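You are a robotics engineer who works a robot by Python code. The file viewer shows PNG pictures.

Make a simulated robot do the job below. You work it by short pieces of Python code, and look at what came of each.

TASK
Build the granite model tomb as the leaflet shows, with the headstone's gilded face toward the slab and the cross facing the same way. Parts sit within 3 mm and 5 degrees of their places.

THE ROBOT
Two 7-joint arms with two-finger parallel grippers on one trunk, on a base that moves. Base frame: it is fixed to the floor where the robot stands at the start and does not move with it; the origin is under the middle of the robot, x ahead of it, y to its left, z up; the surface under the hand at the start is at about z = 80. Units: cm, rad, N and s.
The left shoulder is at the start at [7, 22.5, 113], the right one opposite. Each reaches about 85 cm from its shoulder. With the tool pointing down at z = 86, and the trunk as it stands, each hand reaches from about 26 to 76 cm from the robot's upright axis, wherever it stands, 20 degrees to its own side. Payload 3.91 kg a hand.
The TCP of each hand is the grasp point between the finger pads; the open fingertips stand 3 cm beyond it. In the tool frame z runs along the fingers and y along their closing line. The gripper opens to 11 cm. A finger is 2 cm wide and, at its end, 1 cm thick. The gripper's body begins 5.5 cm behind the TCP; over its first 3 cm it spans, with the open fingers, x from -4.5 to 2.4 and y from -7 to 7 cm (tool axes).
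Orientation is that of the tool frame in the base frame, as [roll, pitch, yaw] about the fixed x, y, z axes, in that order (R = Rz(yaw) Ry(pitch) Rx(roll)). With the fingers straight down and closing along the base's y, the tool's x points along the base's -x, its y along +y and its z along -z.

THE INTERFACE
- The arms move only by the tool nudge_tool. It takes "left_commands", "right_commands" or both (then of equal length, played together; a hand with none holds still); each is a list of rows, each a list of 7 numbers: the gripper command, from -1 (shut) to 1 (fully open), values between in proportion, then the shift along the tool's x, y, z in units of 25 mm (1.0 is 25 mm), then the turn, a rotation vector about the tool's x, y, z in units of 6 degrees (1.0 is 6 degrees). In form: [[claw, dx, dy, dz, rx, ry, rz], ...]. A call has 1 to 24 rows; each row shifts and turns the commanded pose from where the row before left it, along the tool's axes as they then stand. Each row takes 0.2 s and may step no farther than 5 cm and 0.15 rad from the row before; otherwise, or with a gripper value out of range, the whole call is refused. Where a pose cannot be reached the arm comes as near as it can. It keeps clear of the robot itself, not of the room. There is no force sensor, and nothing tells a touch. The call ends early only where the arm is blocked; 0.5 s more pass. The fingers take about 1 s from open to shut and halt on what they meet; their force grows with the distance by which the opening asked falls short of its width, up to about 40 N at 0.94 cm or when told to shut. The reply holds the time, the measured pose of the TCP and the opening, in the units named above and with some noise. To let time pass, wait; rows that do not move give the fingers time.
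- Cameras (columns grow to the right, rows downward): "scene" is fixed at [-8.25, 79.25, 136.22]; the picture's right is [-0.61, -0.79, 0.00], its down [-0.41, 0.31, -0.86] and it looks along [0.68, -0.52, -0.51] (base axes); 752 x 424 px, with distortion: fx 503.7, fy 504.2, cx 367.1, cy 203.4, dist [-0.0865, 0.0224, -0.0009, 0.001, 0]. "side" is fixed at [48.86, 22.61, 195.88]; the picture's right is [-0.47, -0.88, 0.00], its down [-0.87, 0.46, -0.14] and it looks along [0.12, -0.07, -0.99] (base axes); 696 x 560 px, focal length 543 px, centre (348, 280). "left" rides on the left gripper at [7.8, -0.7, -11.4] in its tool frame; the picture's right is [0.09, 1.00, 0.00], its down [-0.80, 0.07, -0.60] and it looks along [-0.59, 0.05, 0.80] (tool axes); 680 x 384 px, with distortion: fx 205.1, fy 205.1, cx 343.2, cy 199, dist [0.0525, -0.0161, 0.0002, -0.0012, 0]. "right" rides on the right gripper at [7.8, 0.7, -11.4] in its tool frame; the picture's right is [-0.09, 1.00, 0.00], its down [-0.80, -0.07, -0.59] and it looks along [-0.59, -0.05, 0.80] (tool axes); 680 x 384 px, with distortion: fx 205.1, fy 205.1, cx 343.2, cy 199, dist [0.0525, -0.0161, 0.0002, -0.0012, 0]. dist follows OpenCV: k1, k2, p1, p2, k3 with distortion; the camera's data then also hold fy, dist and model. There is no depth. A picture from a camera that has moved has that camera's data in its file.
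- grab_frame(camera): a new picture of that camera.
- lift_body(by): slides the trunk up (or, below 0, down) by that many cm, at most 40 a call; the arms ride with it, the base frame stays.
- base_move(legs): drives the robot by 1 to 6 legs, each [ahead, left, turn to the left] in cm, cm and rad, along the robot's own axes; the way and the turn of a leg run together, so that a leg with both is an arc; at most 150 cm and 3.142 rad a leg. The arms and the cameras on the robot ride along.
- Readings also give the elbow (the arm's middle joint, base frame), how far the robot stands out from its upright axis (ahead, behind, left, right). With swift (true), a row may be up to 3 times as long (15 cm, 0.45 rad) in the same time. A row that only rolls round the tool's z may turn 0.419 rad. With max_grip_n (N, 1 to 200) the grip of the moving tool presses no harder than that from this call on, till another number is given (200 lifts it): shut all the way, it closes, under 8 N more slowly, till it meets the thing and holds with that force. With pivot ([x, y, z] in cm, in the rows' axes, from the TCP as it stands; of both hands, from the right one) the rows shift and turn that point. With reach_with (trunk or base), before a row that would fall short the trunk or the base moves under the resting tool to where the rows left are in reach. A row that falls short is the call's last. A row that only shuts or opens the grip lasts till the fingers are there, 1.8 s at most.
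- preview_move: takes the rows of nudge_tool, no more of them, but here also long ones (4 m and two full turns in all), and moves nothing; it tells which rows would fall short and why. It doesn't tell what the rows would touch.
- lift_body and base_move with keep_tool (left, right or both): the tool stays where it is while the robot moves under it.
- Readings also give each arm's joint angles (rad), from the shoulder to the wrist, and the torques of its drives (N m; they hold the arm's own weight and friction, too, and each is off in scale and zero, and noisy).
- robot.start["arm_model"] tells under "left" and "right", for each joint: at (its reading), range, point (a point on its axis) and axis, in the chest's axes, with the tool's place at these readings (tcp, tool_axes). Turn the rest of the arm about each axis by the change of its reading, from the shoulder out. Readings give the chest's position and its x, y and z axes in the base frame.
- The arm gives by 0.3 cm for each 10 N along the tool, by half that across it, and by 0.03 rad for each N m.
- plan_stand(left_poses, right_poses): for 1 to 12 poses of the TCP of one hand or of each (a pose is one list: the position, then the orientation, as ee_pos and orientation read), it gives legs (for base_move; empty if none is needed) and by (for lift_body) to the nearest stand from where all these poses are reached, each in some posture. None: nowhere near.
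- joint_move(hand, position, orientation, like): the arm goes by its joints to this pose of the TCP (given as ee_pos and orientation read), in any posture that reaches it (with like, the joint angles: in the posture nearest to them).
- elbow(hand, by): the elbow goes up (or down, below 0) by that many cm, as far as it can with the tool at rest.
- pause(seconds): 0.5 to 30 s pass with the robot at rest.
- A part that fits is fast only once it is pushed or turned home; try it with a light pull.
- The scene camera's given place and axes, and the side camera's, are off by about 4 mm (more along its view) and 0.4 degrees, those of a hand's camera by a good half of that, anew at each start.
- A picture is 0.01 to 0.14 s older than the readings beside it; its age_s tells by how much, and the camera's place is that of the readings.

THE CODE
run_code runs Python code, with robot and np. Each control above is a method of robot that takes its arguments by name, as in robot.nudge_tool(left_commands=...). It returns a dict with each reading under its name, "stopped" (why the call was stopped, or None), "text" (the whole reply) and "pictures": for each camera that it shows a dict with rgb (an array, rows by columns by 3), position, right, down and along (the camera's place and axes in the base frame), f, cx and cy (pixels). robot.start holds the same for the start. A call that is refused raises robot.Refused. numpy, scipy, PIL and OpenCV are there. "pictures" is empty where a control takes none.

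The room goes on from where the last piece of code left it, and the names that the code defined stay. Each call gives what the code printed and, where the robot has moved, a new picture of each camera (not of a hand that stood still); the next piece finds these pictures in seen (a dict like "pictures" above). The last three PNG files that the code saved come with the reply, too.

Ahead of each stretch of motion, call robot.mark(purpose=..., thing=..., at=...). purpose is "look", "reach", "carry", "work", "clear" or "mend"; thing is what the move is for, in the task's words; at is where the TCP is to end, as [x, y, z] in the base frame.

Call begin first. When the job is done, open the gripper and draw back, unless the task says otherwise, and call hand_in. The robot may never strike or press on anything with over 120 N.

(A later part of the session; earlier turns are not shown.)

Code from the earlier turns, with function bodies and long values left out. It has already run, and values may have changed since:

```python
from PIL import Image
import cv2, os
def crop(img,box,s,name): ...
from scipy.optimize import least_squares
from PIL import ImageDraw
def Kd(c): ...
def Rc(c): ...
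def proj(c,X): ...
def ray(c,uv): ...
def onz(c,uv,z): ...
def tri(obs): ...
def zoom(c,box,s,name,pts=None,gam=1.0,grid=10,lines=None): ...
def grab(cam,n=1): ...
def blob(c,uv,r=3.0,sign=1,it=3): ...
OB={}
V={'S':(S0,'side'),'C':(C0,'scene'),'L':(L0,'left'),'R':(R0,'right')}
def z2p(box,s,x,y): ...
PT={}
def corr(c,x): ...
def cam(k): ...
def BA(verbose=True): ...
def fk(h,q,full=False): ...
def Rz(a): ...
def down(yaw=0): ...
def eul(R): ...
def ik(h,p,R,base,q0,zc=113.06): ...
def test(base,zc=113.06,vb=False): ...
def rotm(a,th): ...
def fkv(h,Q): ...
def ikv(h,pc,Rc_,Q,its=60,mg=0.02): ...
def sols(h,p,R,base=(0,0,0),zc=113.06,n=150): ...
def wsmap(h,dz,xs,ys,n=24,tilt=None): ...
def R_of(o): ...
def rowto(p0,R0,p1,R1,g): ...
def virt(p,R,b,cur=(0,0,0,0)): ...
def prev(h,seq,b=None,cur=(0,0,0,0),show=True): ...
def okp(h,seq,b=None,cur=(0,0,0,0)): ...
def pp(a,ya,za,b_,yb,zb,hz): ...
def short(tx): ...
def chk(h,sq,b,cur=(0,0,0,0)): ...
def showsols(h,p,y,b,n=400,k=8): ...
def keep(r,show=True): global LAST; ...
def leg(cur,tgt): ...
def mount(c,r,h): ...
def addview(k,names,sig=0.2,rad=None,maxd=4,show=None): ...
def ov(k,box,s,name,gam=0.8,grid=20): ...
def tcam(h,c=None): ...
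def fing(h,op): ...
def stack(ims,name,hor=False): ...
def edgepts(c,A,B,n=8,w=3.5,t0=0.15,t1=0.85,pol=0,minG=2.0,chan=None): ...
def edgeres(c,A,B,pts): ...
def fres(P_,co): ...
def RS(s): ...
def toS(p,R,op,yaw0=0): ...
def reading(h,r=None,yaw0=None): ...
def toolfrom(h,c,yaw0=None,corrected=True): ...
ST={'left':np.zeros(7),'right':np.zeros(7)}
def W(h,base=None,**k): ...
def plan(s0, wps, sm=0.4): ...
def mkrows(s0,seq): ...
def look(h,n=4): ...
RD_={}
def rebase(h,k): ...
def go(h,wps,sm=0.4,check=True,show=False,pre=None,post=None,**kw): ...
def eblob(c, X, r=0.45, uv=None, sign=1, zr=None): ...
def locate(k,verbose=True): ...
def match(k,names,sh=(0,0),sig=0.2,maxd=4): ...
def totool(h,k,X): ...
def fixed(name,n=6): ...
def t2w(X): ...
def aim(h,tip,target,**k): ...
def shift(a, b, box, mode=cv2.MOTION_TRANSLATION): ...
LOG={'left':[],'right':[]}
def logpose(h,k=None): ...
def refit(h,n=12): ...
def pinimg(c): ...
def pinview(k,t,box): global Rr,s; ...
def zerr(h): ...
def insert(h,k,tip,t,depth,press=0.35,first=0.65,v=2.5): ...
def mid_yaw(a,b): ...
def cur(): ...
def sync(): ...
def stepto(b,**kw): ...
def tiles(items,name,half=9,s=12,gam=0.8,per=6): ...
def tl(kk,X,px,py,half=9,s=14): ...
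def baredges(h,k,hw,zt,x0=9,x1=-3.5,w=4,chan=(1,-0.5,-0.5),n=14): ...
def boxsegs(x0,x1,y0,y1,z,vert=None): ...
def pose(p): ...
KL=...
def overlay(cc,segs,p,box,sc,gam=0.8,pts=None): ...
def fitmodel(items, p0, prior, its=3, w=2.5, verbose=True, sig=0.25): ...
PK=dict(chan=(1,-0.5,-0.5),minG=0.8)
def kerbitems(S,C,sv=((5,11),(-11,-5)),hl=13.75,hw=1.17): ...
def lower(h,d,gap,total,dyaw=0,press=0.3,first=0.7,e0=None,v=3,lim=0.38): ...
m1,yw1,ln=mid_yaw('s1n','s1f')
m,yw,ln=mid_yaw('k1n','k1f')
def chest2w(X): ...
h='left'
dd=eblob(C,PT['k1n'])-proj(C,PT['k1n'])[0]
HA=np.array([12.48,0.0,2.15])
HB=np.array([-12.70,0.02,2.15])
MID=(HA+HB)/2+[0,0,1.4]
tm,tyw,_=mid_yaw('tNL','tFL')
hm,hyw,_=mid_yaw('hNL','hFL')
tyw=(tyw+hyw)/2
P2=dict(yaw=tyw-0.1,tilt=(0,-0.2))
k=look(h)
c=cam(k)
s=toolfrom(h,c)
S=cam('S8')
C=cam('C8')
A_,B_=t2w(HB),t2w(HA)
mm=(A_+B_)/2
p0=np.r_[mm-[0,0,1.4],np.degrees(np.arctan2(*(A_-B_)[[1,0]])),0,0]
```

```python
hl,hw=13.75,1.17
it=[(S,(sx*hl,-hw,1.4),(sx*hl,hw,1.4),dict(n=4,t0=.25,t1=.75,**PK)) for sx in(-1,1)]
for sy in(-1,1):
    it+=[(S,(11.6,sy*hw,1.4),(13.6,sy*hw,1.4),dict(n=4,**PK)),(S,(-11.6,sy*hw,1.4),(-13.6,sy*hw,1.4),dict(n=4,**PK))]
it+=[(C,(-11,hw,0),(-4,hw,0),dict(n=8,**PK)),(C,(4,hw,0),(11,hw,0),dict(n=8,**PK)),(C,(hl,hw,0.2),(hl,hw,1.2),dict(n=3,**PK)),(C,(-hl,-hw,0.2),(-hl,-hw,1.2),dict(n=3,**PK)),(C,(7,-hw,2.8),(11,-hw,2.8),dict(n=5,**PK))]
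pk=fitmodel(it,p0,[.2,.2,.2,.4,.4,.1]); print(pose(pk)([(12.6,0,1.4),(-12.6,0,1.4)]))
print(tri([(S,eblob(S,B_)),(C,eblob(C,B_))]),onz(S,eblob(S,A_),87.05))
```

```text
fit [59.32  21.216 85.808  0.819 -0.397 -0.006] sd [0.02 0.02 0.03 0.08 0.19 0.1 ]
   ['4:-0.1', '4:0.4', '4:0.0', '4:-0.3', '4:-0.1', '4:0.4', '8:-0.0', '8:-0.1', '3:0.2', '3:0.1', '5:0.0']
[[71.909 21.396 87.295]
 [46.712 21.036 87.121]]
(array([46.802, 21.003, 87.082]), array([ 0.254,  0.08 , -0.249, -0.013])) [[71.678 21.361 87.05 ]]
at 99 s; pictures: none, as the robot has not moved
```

```python
e=lower(h,(0.17,0.03),0.65,4.47)
k=look(h); match(k,['p1','p2','p3','p4','s1n'],maxd=6); locate(k); V['S9']=(grab('side',6),'side'); V['C9']=(grab('scene',6),'scene'); C=cam('C9')
pk=np.r_[59.52,21.255,81.27,0.7,0,0]
stack([overlay(C,KL,pk,(338,158,378,198),10),overlay(C,KL,pk,(408,205,448,245),10)],'b.png',True)
tiles([(kk,[PT['t'+n],PT['h'+n]]) for kk in('S9','C9') for n in('NR','NL','FR','FL')],'a.png',per=4,s=14)
```

```text
left rows 6 t 100.7 cmd [59.56 21.27 87.98  0.66  0.   -0.2   0.  ] read-cmd [-0.06 -0.02 -0.03  0.01 -0.26  0.03  2.4 ] q [ 1.62  0.19 -1.92  1.56 -1.22  0.05  2.57] tq [17.32, -0.23, 9.15, -0.38, 0.02, 0.05, -0.05]
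err at entry [ 0.11 -0.07  0.2 ]
left rows 8 t 102.4 cmd [59.56 21.27 84.56  0.66  0.   -0.2   0.  ] read-cmd [ 0.02 -0.12  0.14  0.12 -0.09  0.31  2.4 ] q [ 1.56  0.17 -1.96  1.5  -1.18  0.01  2.54] tq [16.64, 0.74, 7.63, -1.5, 0.39, -0.53, -0.09]
err at end [ 0.13 -0.04  0.33]
no match s1n [-17.572 143.57 ] None
L26 corr [ 0.   -0.01  0.05] [-0.13 -0.13  0.03] res {'p1': (0.1, -0.0), 'p2': (-0.1, -0.2), 'p3': (-0.1, 0.0), 'p4': (0.1, 0.2)} 
  tool [59.6  21.25 84.69  0.72 -0.1   0.13  2.4 ]
at 102 s; pictures: scene, left, side, b.png, a.png
```

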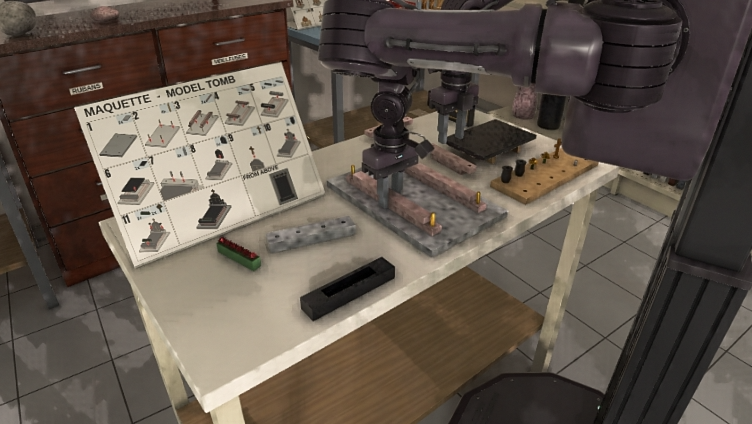

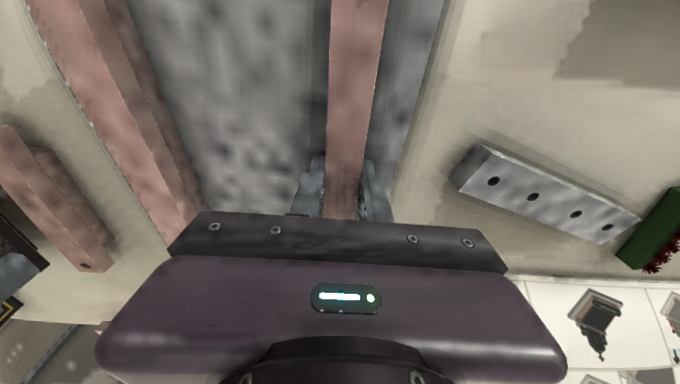

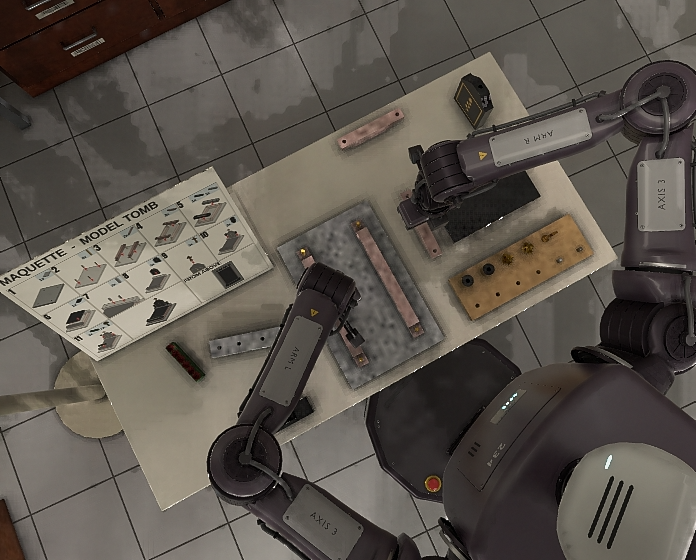

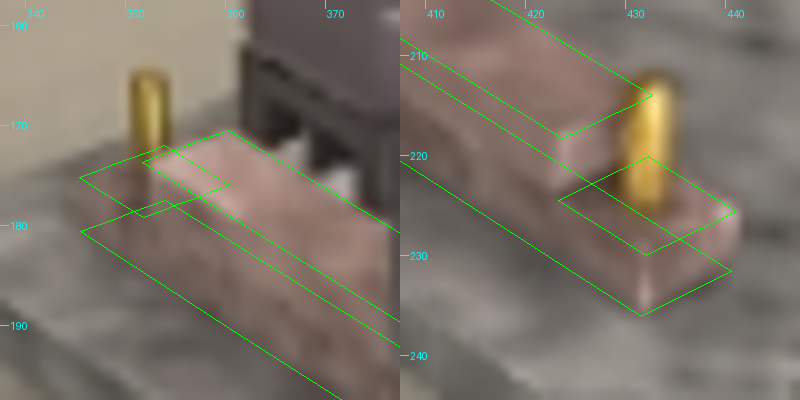

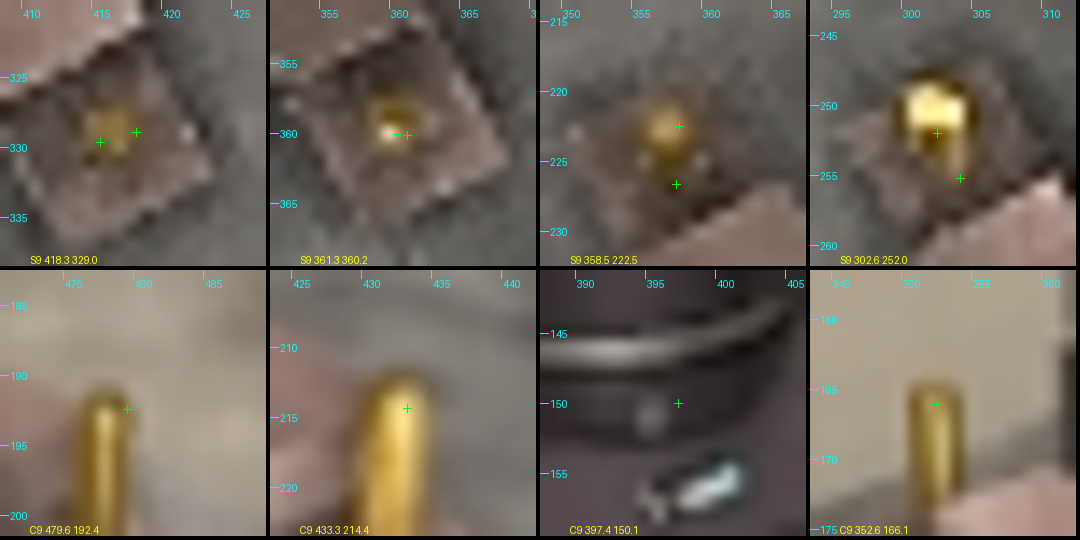

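```python
h='left'; refit(h)
mp,ywp,lp=mid_yaw('p1','p4'); print(mp,ywp,lp)
robot.mark(purpose='clear',thing='second long kerb',at=[59.5,42,93])
r=go(h,[],pre=4.4)
r=go(h,[(W(h,z=88.8),8),(W(h,d=[0,1.5,6.8],yaw=-5),14),(W(h,p=[59.5,42,93],yaw=ywp-180,tilt=(0,0),op=5.8),16)])
k=look(h); match(k,['p1','p2','p3','p4'],maxd=6); locate(k); logpose(h,k)
h='right'; k=look(h); match(k,['s1n','s1f']); locate(k); logpose(h,k)
V['S10']=(grab('side',6),'side'); V['C10']=(grab('scene',6),'scene')
s=toolfrom(h,cam(k)); print('right actual-cmd',(s-ST[h]).round(2))
tiles([(kk,[PT['t'+n],PT['h'+n]]) for kk in('S10','C10') for n in('NR','NL','FR','FL')]+[('L27',PT['tNL']),('L27',PT['tFL']),(k,PT['tFR']),(k,PT['tFL'])],'a.png',per=4,s=14)
```

```text
refit left [0.09 0.19 0.08] [-0.13  0.01  0.02] last res [-0.   -0.04 -0.08 -0.01 -0.22 -0.05]
[61.141 39.625 81.896] 73.96577484110475 13.194847628183108
left rows 1 t 103.3 cmd [59.46 21.29 84.52  0.74  0.09 -0.01  4.4 ] read-cmd [ 0.19 -0.02  0.12 -0.02 -0.12 -0.28 -0.02] q [ 1.55  0.17 -1.96  1.5  -1.17  0.    2.54] tq [14.8, -0.18, 7.39, 0.26, 0.44, 0.0, -0.03]
left rows 19 t 107.7 cmd [  59.5    42.     93.   -106.03    0.      0.      5.8 ] read-cmd [ 0.08  0.01  0.01 -0.4   0.08  0.07 -0.01] q [ 1.89  0.56 -2.19  1.56 -1.13  0.28  0.31] tq [17.2, -0.44, 7.22, -1.86, -0.02, -0.04, 0.0]
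L27 corr [-0.02  0.01  0.01] [0.09 0.07 0.06] res {'p1': (0.1, 0.0), 'p2': (-0.1, 0.0), 'p3': (-0.1, -0.1), 'p4': (0.1, 0.1)} 
  tool [  59.74   41.98   93.03 -106.51   -0.01    0.05    5.79]
R28 corr [ 0.02 -0.01 -0.01] [-0.07 -0.13 -0.06] res {'s1n': (0.0, -0.0), 's1f': (-0.0, -0.0)} 
  tool [ 66.59  -3.33  89.79 177.4    0.16   0.04   4.39]
right actual-cmd [ 0.02  0.45 -0.21 -0.04  0.16  0.04 -0.01]
at 108 s; pictures: scene, left, side, a.png
```

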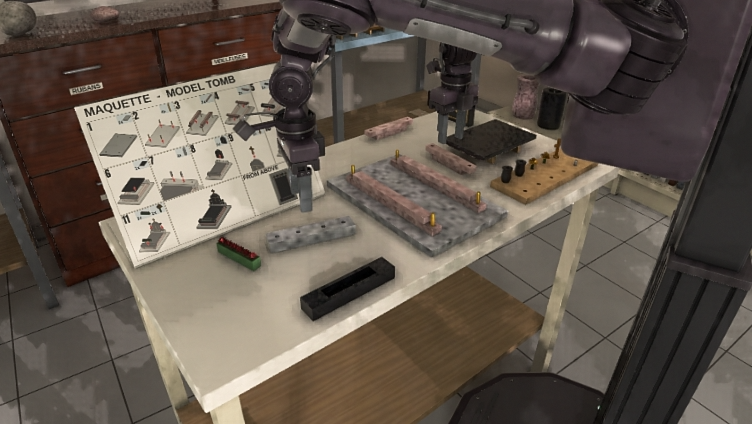

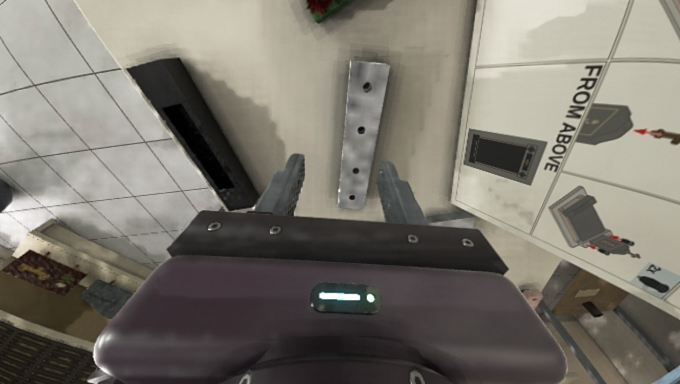

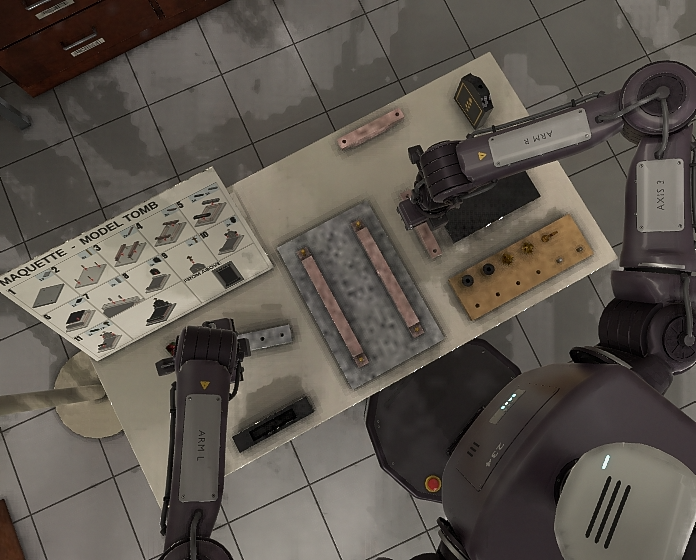

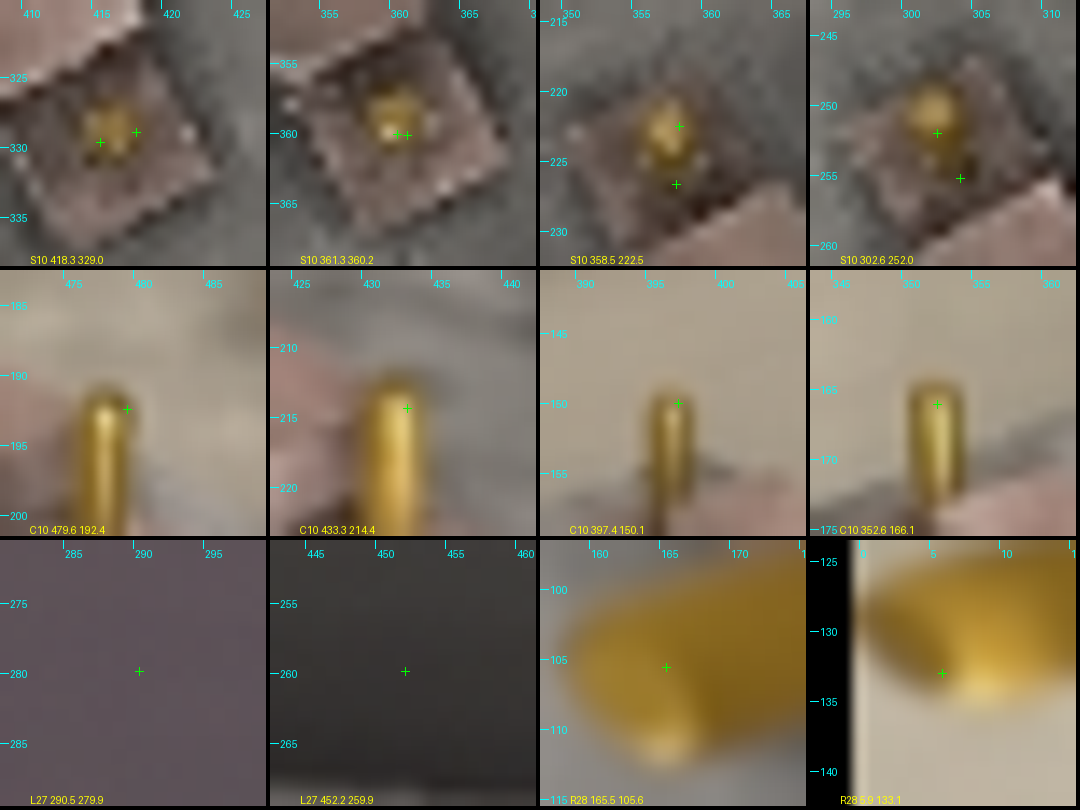

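```python
def rectify(c,corners,Wd,Ht,gam=0.8):
    P0,P1,P2=[np.array(x,float) for x in corners]; u,v=np.meshgrid(np.linspace(0,1,Wd),np.linspace(0,1,Ht))
    X=P0+u[...,None]*(P1-P0)+v[...,None]*(P2-P0); uv=proj(c,X.reshape(-1,3)).reshape(Ht,Wd,2).astype(np.float32)
    im=cv2.remap(c['avg'].astype(np.float32),uv[...,0],uv[...,1],cv2.INTER_CUBIC); return Image.fromarray(np.clip(255*(np.clip(im,0,255)/255)**gam,0,255).astype(np.uint8))
c=cam('L27'); TL=np.array([87.6,70,106.1]); TR=np.array([88.0,28,106.1]); BL=np.array([72.6,70,80.2]); BR=np.array([73.2,28.3,80.2])
f=lambda a,b:TL+(TR-TL)*a+(BL-TL)*b
rectify(c,[f(0.35,0.3),f(1.03,0.3),f(0.35,1.03)],1300,1000).save('a.png')
for n,sv_,cv_ in(('NR',(110,130),(107,396-270)),('NL',(394-270,123),(398-270,388-270)),('FR',(665-540,129),(671-540,400-270)),('FL',(935-810,112),(936-810,394-270))):
    u1=tl('S10',PT['t'+n],*sv_); u2=tl('C10',PT['t'+n],*cv_)
    X=least_squares(lambda x:np.r_[(proj(cam('S10'),[*x,85.08])[0]-u1)/0.3,(proj(cam('C10'),[*x,85.08])[0]-u2)/np.array([0.25,0.6])],PT['t'+n][:2]).x
    PT['u'+n]=np.r_[X,85.08]; print(n,X,X-PT['h'+n][:2])
print(mid_yaw('uNR','uNL'),mid_yaw('uFR','uFL'))
print([PT[n] for n in('p1','p2','p3','p4')]); zoom(c,(320,45,410,220),6,'b.png')
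```

```text
NR [47.255  8.168] [0.14  0.238]
NL [47.128 21.074] [ 0.217 -0.038]
FR [72.307  8.445] [0.03  0.196]
FL [72.41 21.29] [ 0.283 -0.112]
(array([47.191, 14.621, 85.08 ]), np.float64(90.5660319664038), np.float64(12.906268809633865)) (array([72.358, 14.867, 85.08 ]), np.float64(89.53956202375902), np.float64(12.845358200241042))
[array([59.319, 33.285, 81.898]), array([60.425, 37.2  , 81.888]), array([61.811, 42.002, 81.887]), array([62.964, 45.966, 81.894])]
at 108 s; pictures: a.png, b.png
```

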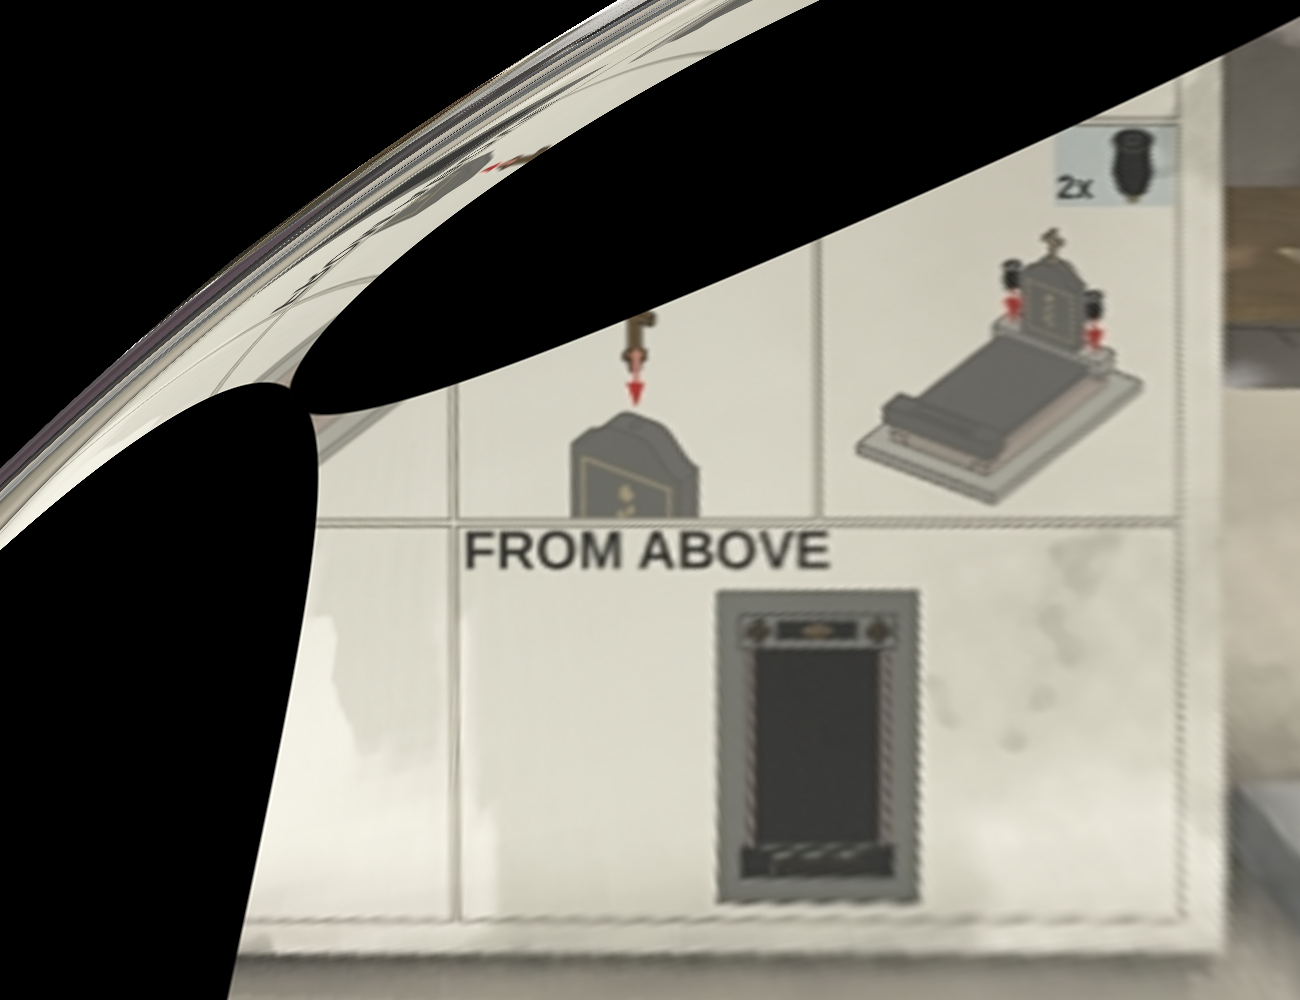

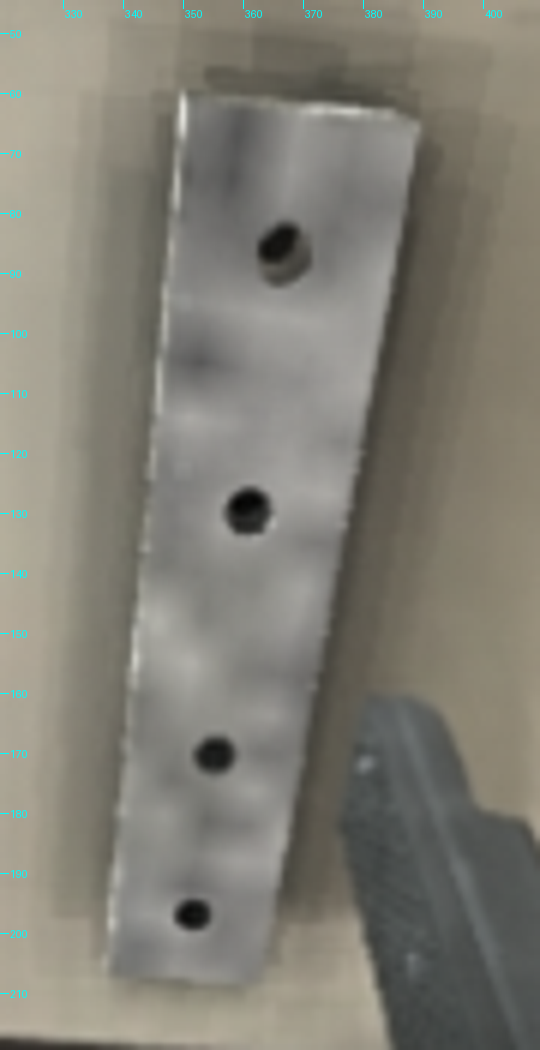

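```python
def ortho(c,cen,size,z,yaw=0,px=60,gam=0.8):
    a=Rz(yaw)@[1,0,0]; b_=Rz(yaw)@[0,1,0]; cen=np.r_[cen[:2],z]; w,hh=size
    im=rectify(c,[cen-a*w/2+b_*hh/2,cen+a*w/2+b_*hh/2,cen-a*w/2-b_*hh/2],int(w*px)+1,int(hh*px)+1,gam); d=ImageDraw.Draw(im)
    for t_ in np.arange(-np.floor(w),np.floor(w)+.1,1)/2:
        x=(t_+w/2)*px; d.line([x,0,x,8],fill=(0,255,255)); d.text((x-8,9),'%g'%t_,fill=(0,255,255))
    for t_ in np.arange(-np.floor(hh),np.floor(hh)+.1,1)/2:
        y=(hh/2-t_)*px; d.line([0,y,8,y],fill=(0,255,255)); d.text((10,y-5),'%g'%t_,fill=(0,255,255))
    d.line([w/2*px-4,hh/2*px,w/2*px+4,hh/2*px],fill=(0,255,0)); d.line([w/2*px,hh/2*px-4,w/2*px,hh/2*px+4],fill=(0,255,0))
    return im
locate('R16',False)
stack([ortho(cam('R16'),PT['k2r'],(4,4),81.06,81.9,100),ortho(cam('R16'),PT['s2r'],(4,4),82.45,90,100),ortho(cam('R19'),PT['tFR'],(2,4),85.08,0,100),ortho(cam('R4'),PT['pin2'],(2,4),85.06,0,100),ortho(cam('R14'),PT['dw1'],(2,4),82.46,0,100)],'a.png',True)
def sideview(c,cen,yaw,off,w,z0,z1,px=80,gam=0.7):
    a=Rz(yaw)@[1,0,0]; b_=Rz(yaw)@[0,1,0]; o=np.r_[cen[:2],0]+b_*off
    im=rectify(c,[o-a*w/2+[0,0,z1],o+a*w/2+[0,0,z1],o-a*w/2+[0,0,z0]],int(w*px)+1,int((z1-z0)*px)+1,gam); d=ImageDraw.Draw(im)
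    for t_ in np.arange(-np.floor(w/2),np.floor(w/2)+.1,1):
        x=(t_+w/2)*px; d.line([x,0,x,8],fill=(0,255,255)); d.text((x-8,9),'%g'%t_,fill=(0,255,255))
    for t_ in np.arange(np.ceil(z0),z1,1):
        y=(z1-t_)*px; d.line([0,y,8,y],fill=(0,255,255)); d.text((10,y-5),'%g'%t_,fill=(0,255,255))
    return im
locate('L25',False); match('L25',['s1n','s1f']); locate('L25')
stack([sideview(cam('L25'),m1,yw1,1.2,18,79,83),sideview(cam('L1'),m1,yw1,1.2,18,79,83),sideview(cam('R21'),m1,yw1,1.2,18,79,83)],'b.png')
```

```text
L25 corr [-0.04 -0.02  0.03] [-0.07 -0.06 -0.12] res {'p1': (-0.1, 0.2), 'p2': (0.0, -0.2), 'p3': (-0.0, -0.1), 'p4': (0.1, 0.1), 's1n': (0.1, -0.0), 's1f': (-0.1, 0.0)} 
  tool [59.27 21.19 89.24  0.68 -0.14 -0.1   5.79]
at 108 s; pictures: a.png, b.png
```

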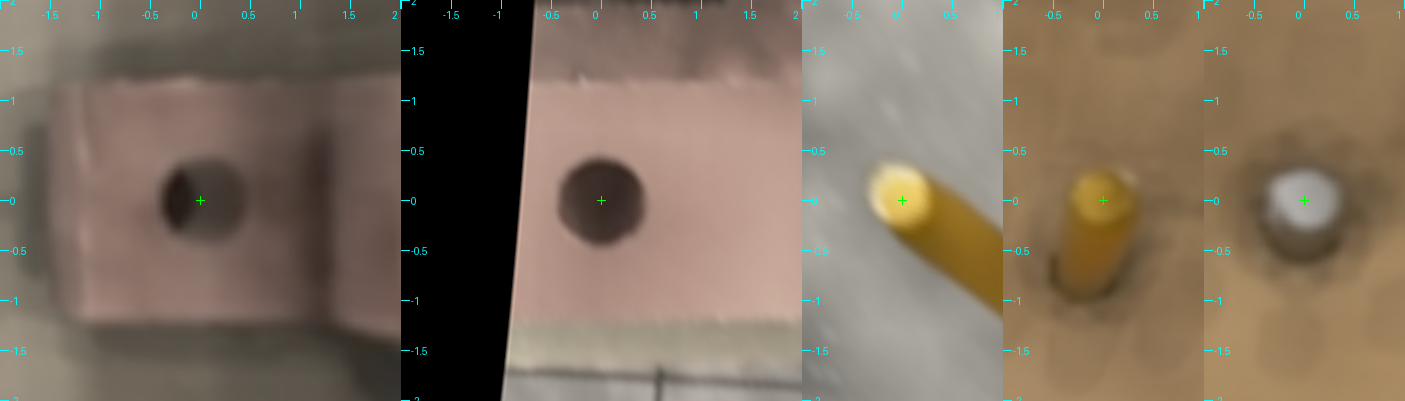

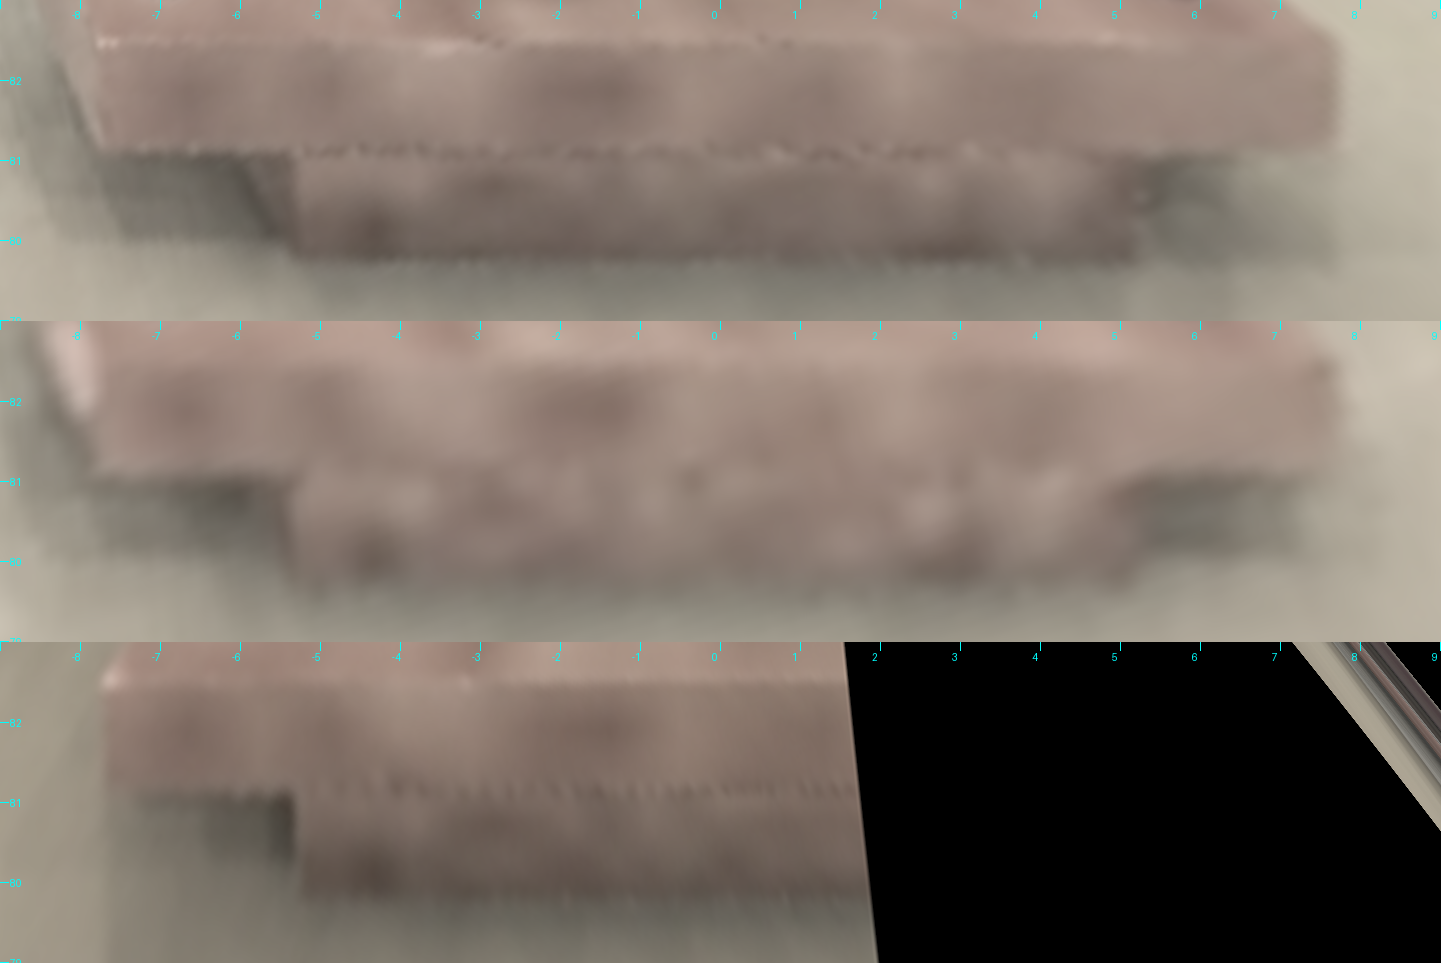

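```python
h='right'; refit(h); print(PT['slNL'],PT['slFL'])
k='R28'; s=toolfrom(h,cam(k)); err=(s-ST[h])[:3]; print(err)
robot.mark(purpose='reach',thing='first short kerb',at=[m1[0],m1[1],83.2])
q=m1-0.6*err
r=go(h,[(W(h,p=[q[0],q[1],87],yaw=180+yw1,tilt=(0,0),op=3.8),8),(W(h,p=[q[0],q[1],83.25],yaw=180+yw1,tilt=(0,0),op=3.8),6)])
k=look(h); c=cam(k); u=eblob(c,PT['s1f']); print(k,u,proj(c,PT['s1f']),onz(c,u,82.45)-PT['s1f']); assert np.abs(onz(c,u,82.45)-PT['s1f']).max()<0.6
match(k,['s1f'],maxd=8); locate(k); logpose(h,k)
r=go(h,[],pre=0)
k=look(h); c=tcam(h,V[k][0]); print(k,RD_[k])
zt=(toolfrom(h,cam(k))[2]+RD_[k][2]+LOG[h][-1][1][2])/3-82.455; u=eblob(c,(6.58,0,zt)); HA=onz(c,u,zt)[0]; print('HA',HA)
e0=baredges(h,k,1.2,zt,x0=5.5)
```

```text
refit right [ 0.08 -0.04 -0.06] [ 0.01  0.15 -0.08] last res [ 0.02  0.29 -0.12  0.02  0.08  0.08]
[59.493 -7.607 83.328] [73.293 -7.598 83.331]
[ 0.019  0.291 -0.119]
right rows 7 t 110.0 cmd [ 66.56  -3.95  83.25 177.44   0.     0.     3.8 ] read-cmd [-0.18  0.09 -0.03 -0.08 -0.2   0.12 -0.03] q [ 1.66  0.92 -2.15  1.87 -1.07 -0.09 -0.23] tq [12.49, 0.09, 6.59, -0.73, 0.03, -0.01, -0.07]
R29 [325.251  73.611] [[321.655  72.834]] [[-0.055 -0.165 -0.009]]
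R29 corr [ 0.   -0.01 -0.01] [-0.17 -0.02 -0.02] res {'s1f': (-0.0, -0.0)} 
  tool [ 66.58  -3.98  83.25 177.29  -0.09   0.02   3.77]
right rows 1 t 110.6 cmd [ 66.56  -3.95  83.25 177.44   0.     0.     0.  ] read-cmd [-0.19  0.09 -0.01 -0.08 -0.2   0.12  2.36] q [ 1.66  0.92 -2.15  1.87 -1.07 -0.09 -0.23] tq [12.35, -0.49, 6.74, -0.13, -0.13, -0.04, 0.0]
R30 [ 66.37   -3.86   83.24  177.365  -0.2     0.124   2.36 ]
HA [ 6.54  -0.007  0.797]
-1 [-1.207  0.   ] [ 0.    0.01  0.   -0.01 -0.   -0.01 -0.    0.01 -0.01  0.03 -0.15 -0.25 -0.01  0.01]
1 [ 1.202 -0.001] [ 0.01 -0.    0.01  0.01 -0.   -0.    0.   -0.04 -0.03 -0.03 -0.01  0.01  0.05  0.03]
centre y -0.003 slope deg -0.02 width 2.41
at 111 s; pictures: scene, right, side
```

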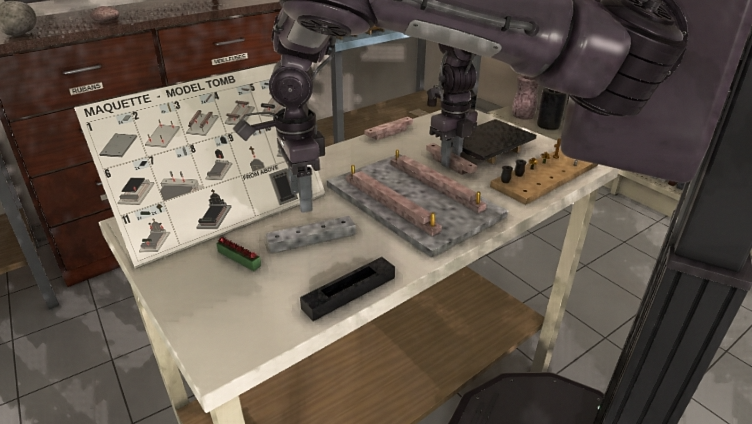

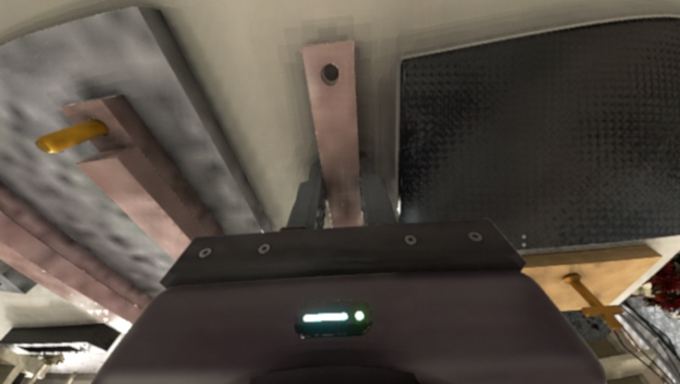

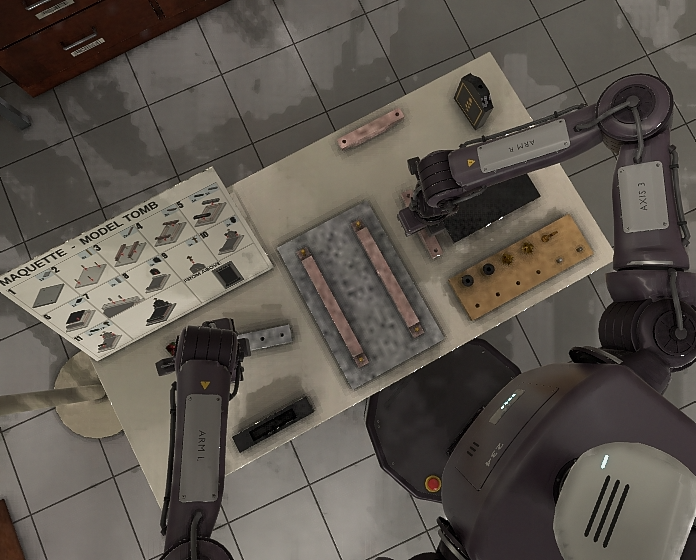

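```python
HA=np.array([6.55,0.0,0.8]); HB=HA-[13.18,0,0]; DN=np.array([0,0,1.4])
um,uyw,_=mid_yaw('uNR','uNL'); t=PT['uNR']; P2=dict(yaw=uyw,tilt=(3,0))
robot.mark(purpose='carry',thing='first short kerb',at=[47.0,14.5,84.9])
r=go(h,[(W(h,z=85.5),6),(W(h,z=89.8),12),(W(h,p=[64,-1.5,90.8],yaw=168),16),(aim(h,HA+DN,t+[0.7,-0.7,3.2],**P2),18),(aim(h,HA+DN,t+[0,0,2.4],**P2),6),(aim(h,HA+DN,t+[0,0,0.6],**P2),4)])
k=look(h); c=cam(k); print(k,RD_[k],toolfrom(h,c)); V['S11']=(grab('side',6),'side'); V['C11']=(grab('scene',6),'scene'); S=cam('S11'); C=cam('C11')
s=toolfrom(h,c); Rr=RS(s); print(t2w(HA+DN),t2w(HB+DN),PT['uNR'],PT['uNL'])
tiles([(kk,[t2w(H),PT[n]]) for kk in('S11','C11') for H,n in((HA,'uNR'),(HB,'uNL'))]+[(k,[t2w(HA),PT['uNR'],t2w(HA+DN)])],'a.png',half=12,s=12,per=5)
```

```text
right rows 20 t 115.7 cmd [47.19 14.59 88.22 90.57  3.    0.    0.  ] read-cmd [-0.18  0.05  0.1   0.11  0.04 -0.11  2.36] q [ 1.58  0.28 -1.92  2.07 -1.21 -0.19  2.13] tq [12.69, 0.21, 7.19, 0.56, 0.29, -0.22, -0.08]
R31 [47.01  14.64  88.32  90.672  3.038 -0.113  2.36 ] [47.271 14.58  88.127 90.794  3.081 -0.046  2.36 ]
[47.364  8.159 85.578] [47.181 21.318 86.286] [47.255  8.168 85.08 ] [47.128 21.074 85.08 ]
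at 116 s; pictures: scene, right, side, a.png
```

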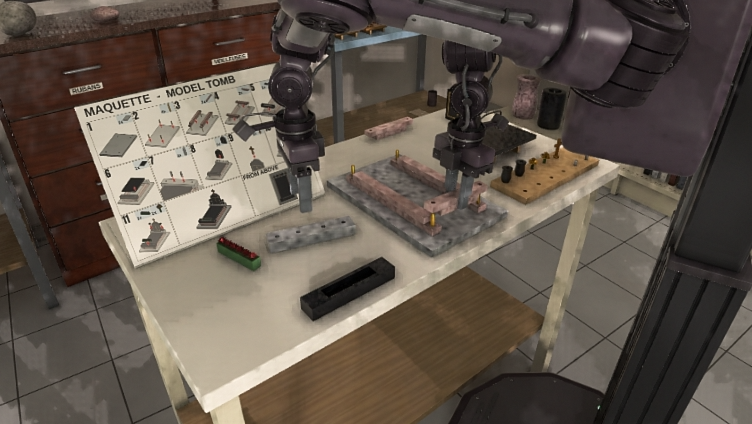

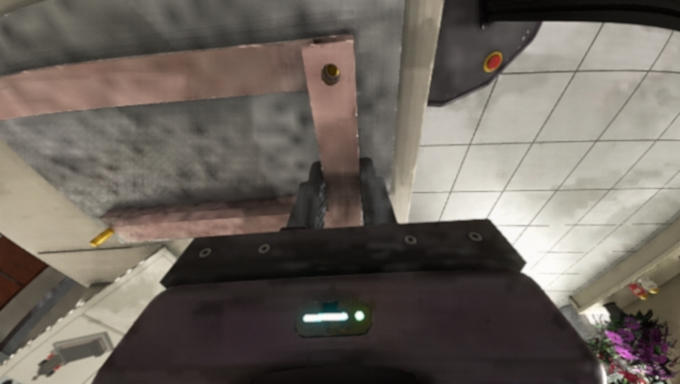

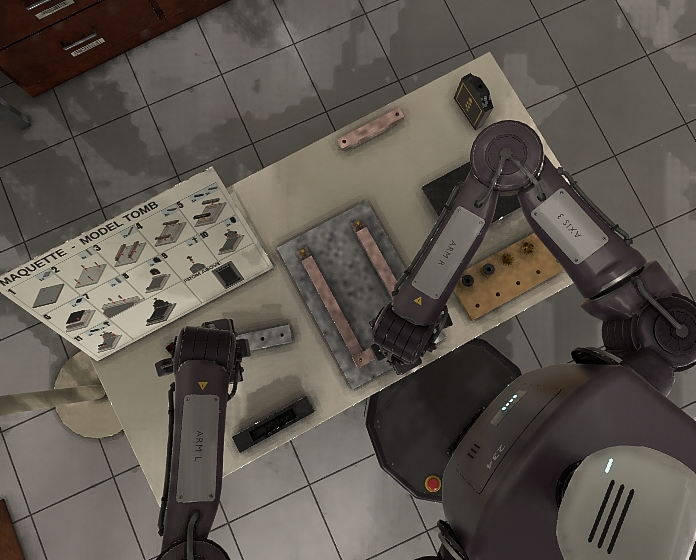

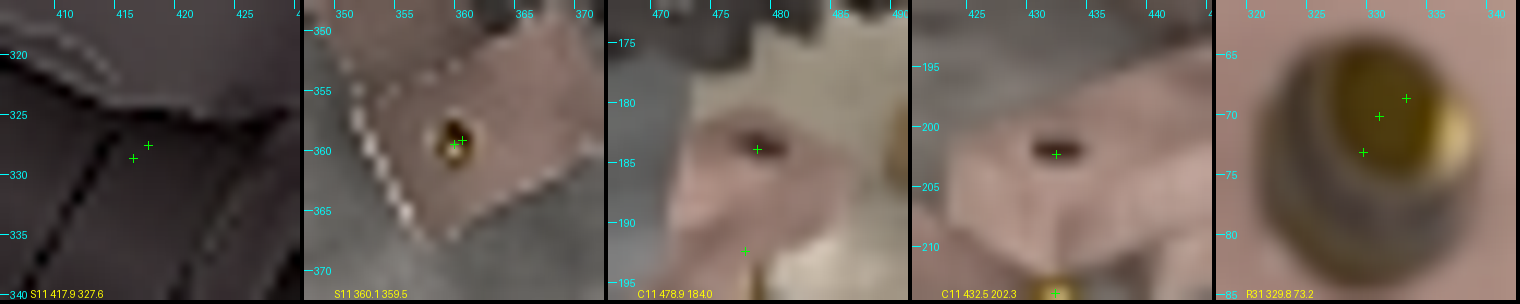

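```python
b=ST[h].copy()
r=go(h,[(W(h,b,d=[0,0.02,-0.8]),2),(W(h,b,d=[-0.07,-0.27,-0.97]),1)])
k=look(h); c=cam(k); print(k,RD_[k],toolfrom(h,c)); V['S12']=(grab('side',6),'side'); V['C12']=(grab('scene',6),'scene'); S=cam('S12'); C=cam('C12')
s=toolfrom(h,c); Rr=RS(s); print(t2w(HA+DN),t2w(HB+DN),PT['uNR'],PT['uNL'])
X=tri([(cc,eblob(cc,t2w(HB))) for cc in(S,C)]); print('HB',X)
print('side shift',shift(V['S11'][0],V['S12'][0],(349,352,368,372)),'scene',shift(V['C11'][0],V['C12'][0],(423,197,442,209)),shift(V['C11'][0],V['C12'][0],(474,180,487,190)))
tiles([('S12',[t2w(HB),PT['uNL']])]+[('C12',[t2w(H),PT[n]]) for H,n in((HA,'uNR'),(HB,'uNL'))]+[(k,[t2w(HA),t2w(HA+DN)])],'a.png',half=12,s=12,per=5)
```

```text
right rows 6 t 117.1 cmd [47.12 14.32 87.25 90.57  3.    0.    0.  ] read-cmd [ 0.09 -0.12  0.04  0.11  0.1  -0.11  2.36] q [ 1.56  0.29 -1.94  2.06 -1.2  -0.22  2.11] tq [12.34, 0.47, 6.82, 0.39, -0.08, -0.06, 0.02]
R32 [47.21  14.2   87.29  90.672  3.096 -0.112  2.36 ] [47.174 14.128 87.163 90.78   3.12  -0.104  2.36 ]
[47.267  7.708 84.61 ] [47.087 20.867 85.327] [47.255  8.168 85.08 ] [47.128 21.074 85.08 ]
HB (array([47.163, 20.877, 86.704]), array([ 0.224,  0.07 , -0.22 , -0.011]))
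side shift (array([ 1.72, -0.78]), 0.578) scene (array([1.18, 4.09]), 0.785) (array([10.45, -8.11]), 0.575)
at 117 s; pictures: scene, right, side, a.png
```

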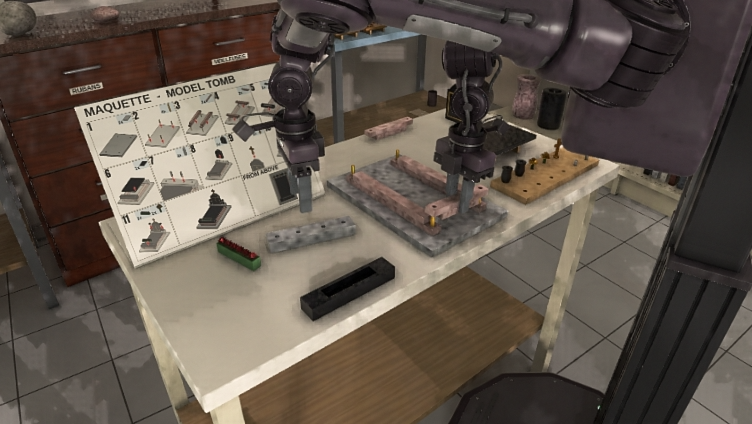

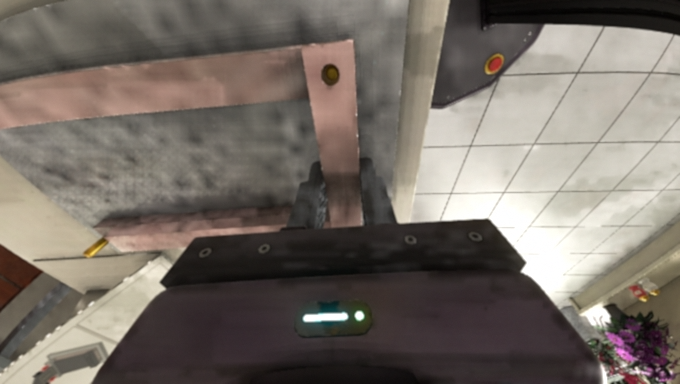

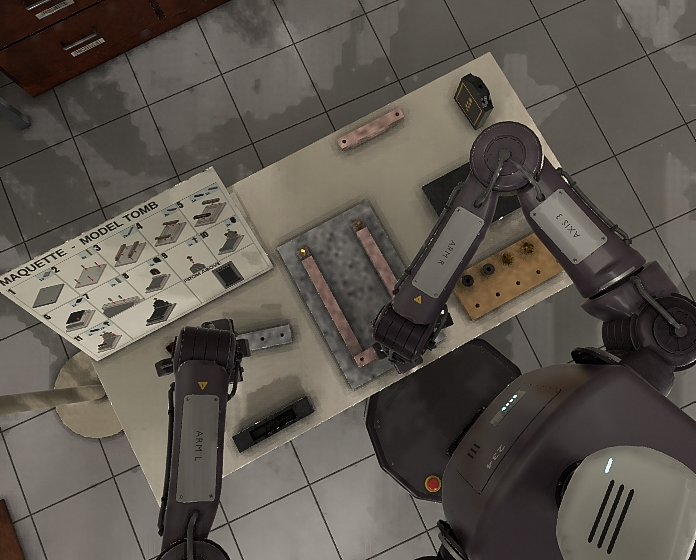

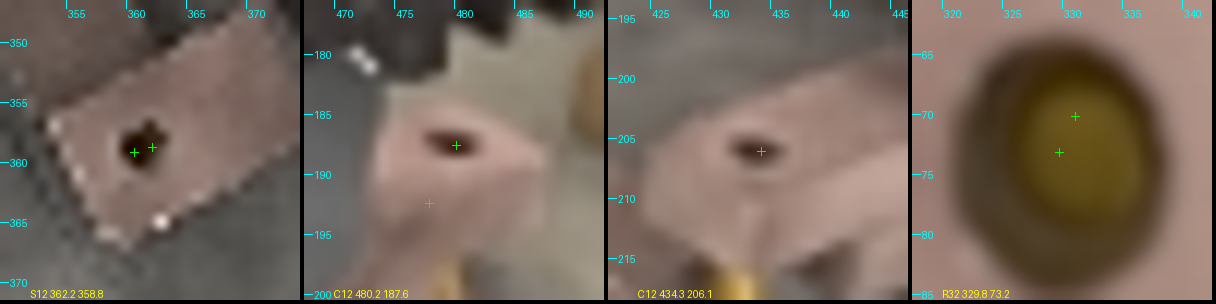

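```python
def pivS(tip,pos,yaw,tilt,op=0):
    s=np.r_[0,0,0,yaw,tilt[0],tilt[1],op]; s[:3]=np.array(pos)-RS(s)@tip; return s
act=pivS(HA+DN,(47.23,7.77,84.62),90.5,(3.1,-0.1)); off=ST[h]-act; off[6]=0; print(off.round(2))
e0=zerr(h)
r=go(h,[(pivS(HA+DN,(47.17,7.89,84.55),90.25,(2.6,-.1))+off,0.5),(pivS(HA+DN,(47.12,7.90,84.35),90.1,(1.2,-.1))+off,1),(pivS(HA+DN,(47.08,7.92,84.25),90.6,(0,0))+off,1)])
print('err',(zerr(h)-e0).round(2))
k=look(h); c=cam(k); print(k,RD_[k],toolfrom(h,c)); V['S13']=(grab('side',6),'side'); V['C13']=(grab('scene',6),'scene'); S=cam('S13'); C=cam('C13')
s=toolfrom(h,c); Rr=RS(s); print(t2w(HA+DN),t2w(HB+DN))
nom=lambda n,z:np.r_[PT[n][:2],z]
tiles([('S13',[nom('hNL',85.65)])]+[('C13',[nom(n,85.65)]) for n in('hNR','hNL')]+[(k,[t2w(HA),t2w(HA+DN)])],'a.png',half=14,s=12,per=5)
```

```text
[-0.05  0.13  0.08  0.07 -0.1   0.1   0.  ]
right rows 8 t 119.0 cmd [46.96 14.6  86.53 90.67 -0.1   0.1   0.  ] read-cmd [ 0.03  0.02 -0.11  0.24  0.16 -0.01  2.36] q [ 1.55  0.23 -1.95  2.   -1.23 -0.18  2.12] tq [12.8, 0.04, 7.36, 0.03, 0.1, -0.19, -0.05]
err [-0.07  0.17 -0.05]
R33 [46.99  14.62  86.42  90.905  0.056  0.092  2.36 ] [46.931 14.596 86.483 90.951  0.026  0.049  2.36 ]
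[47.038  8.048 84.28 ] [46.819 21.226 84.286]
at 119 s; pictures: scene, right, side, a.png
```

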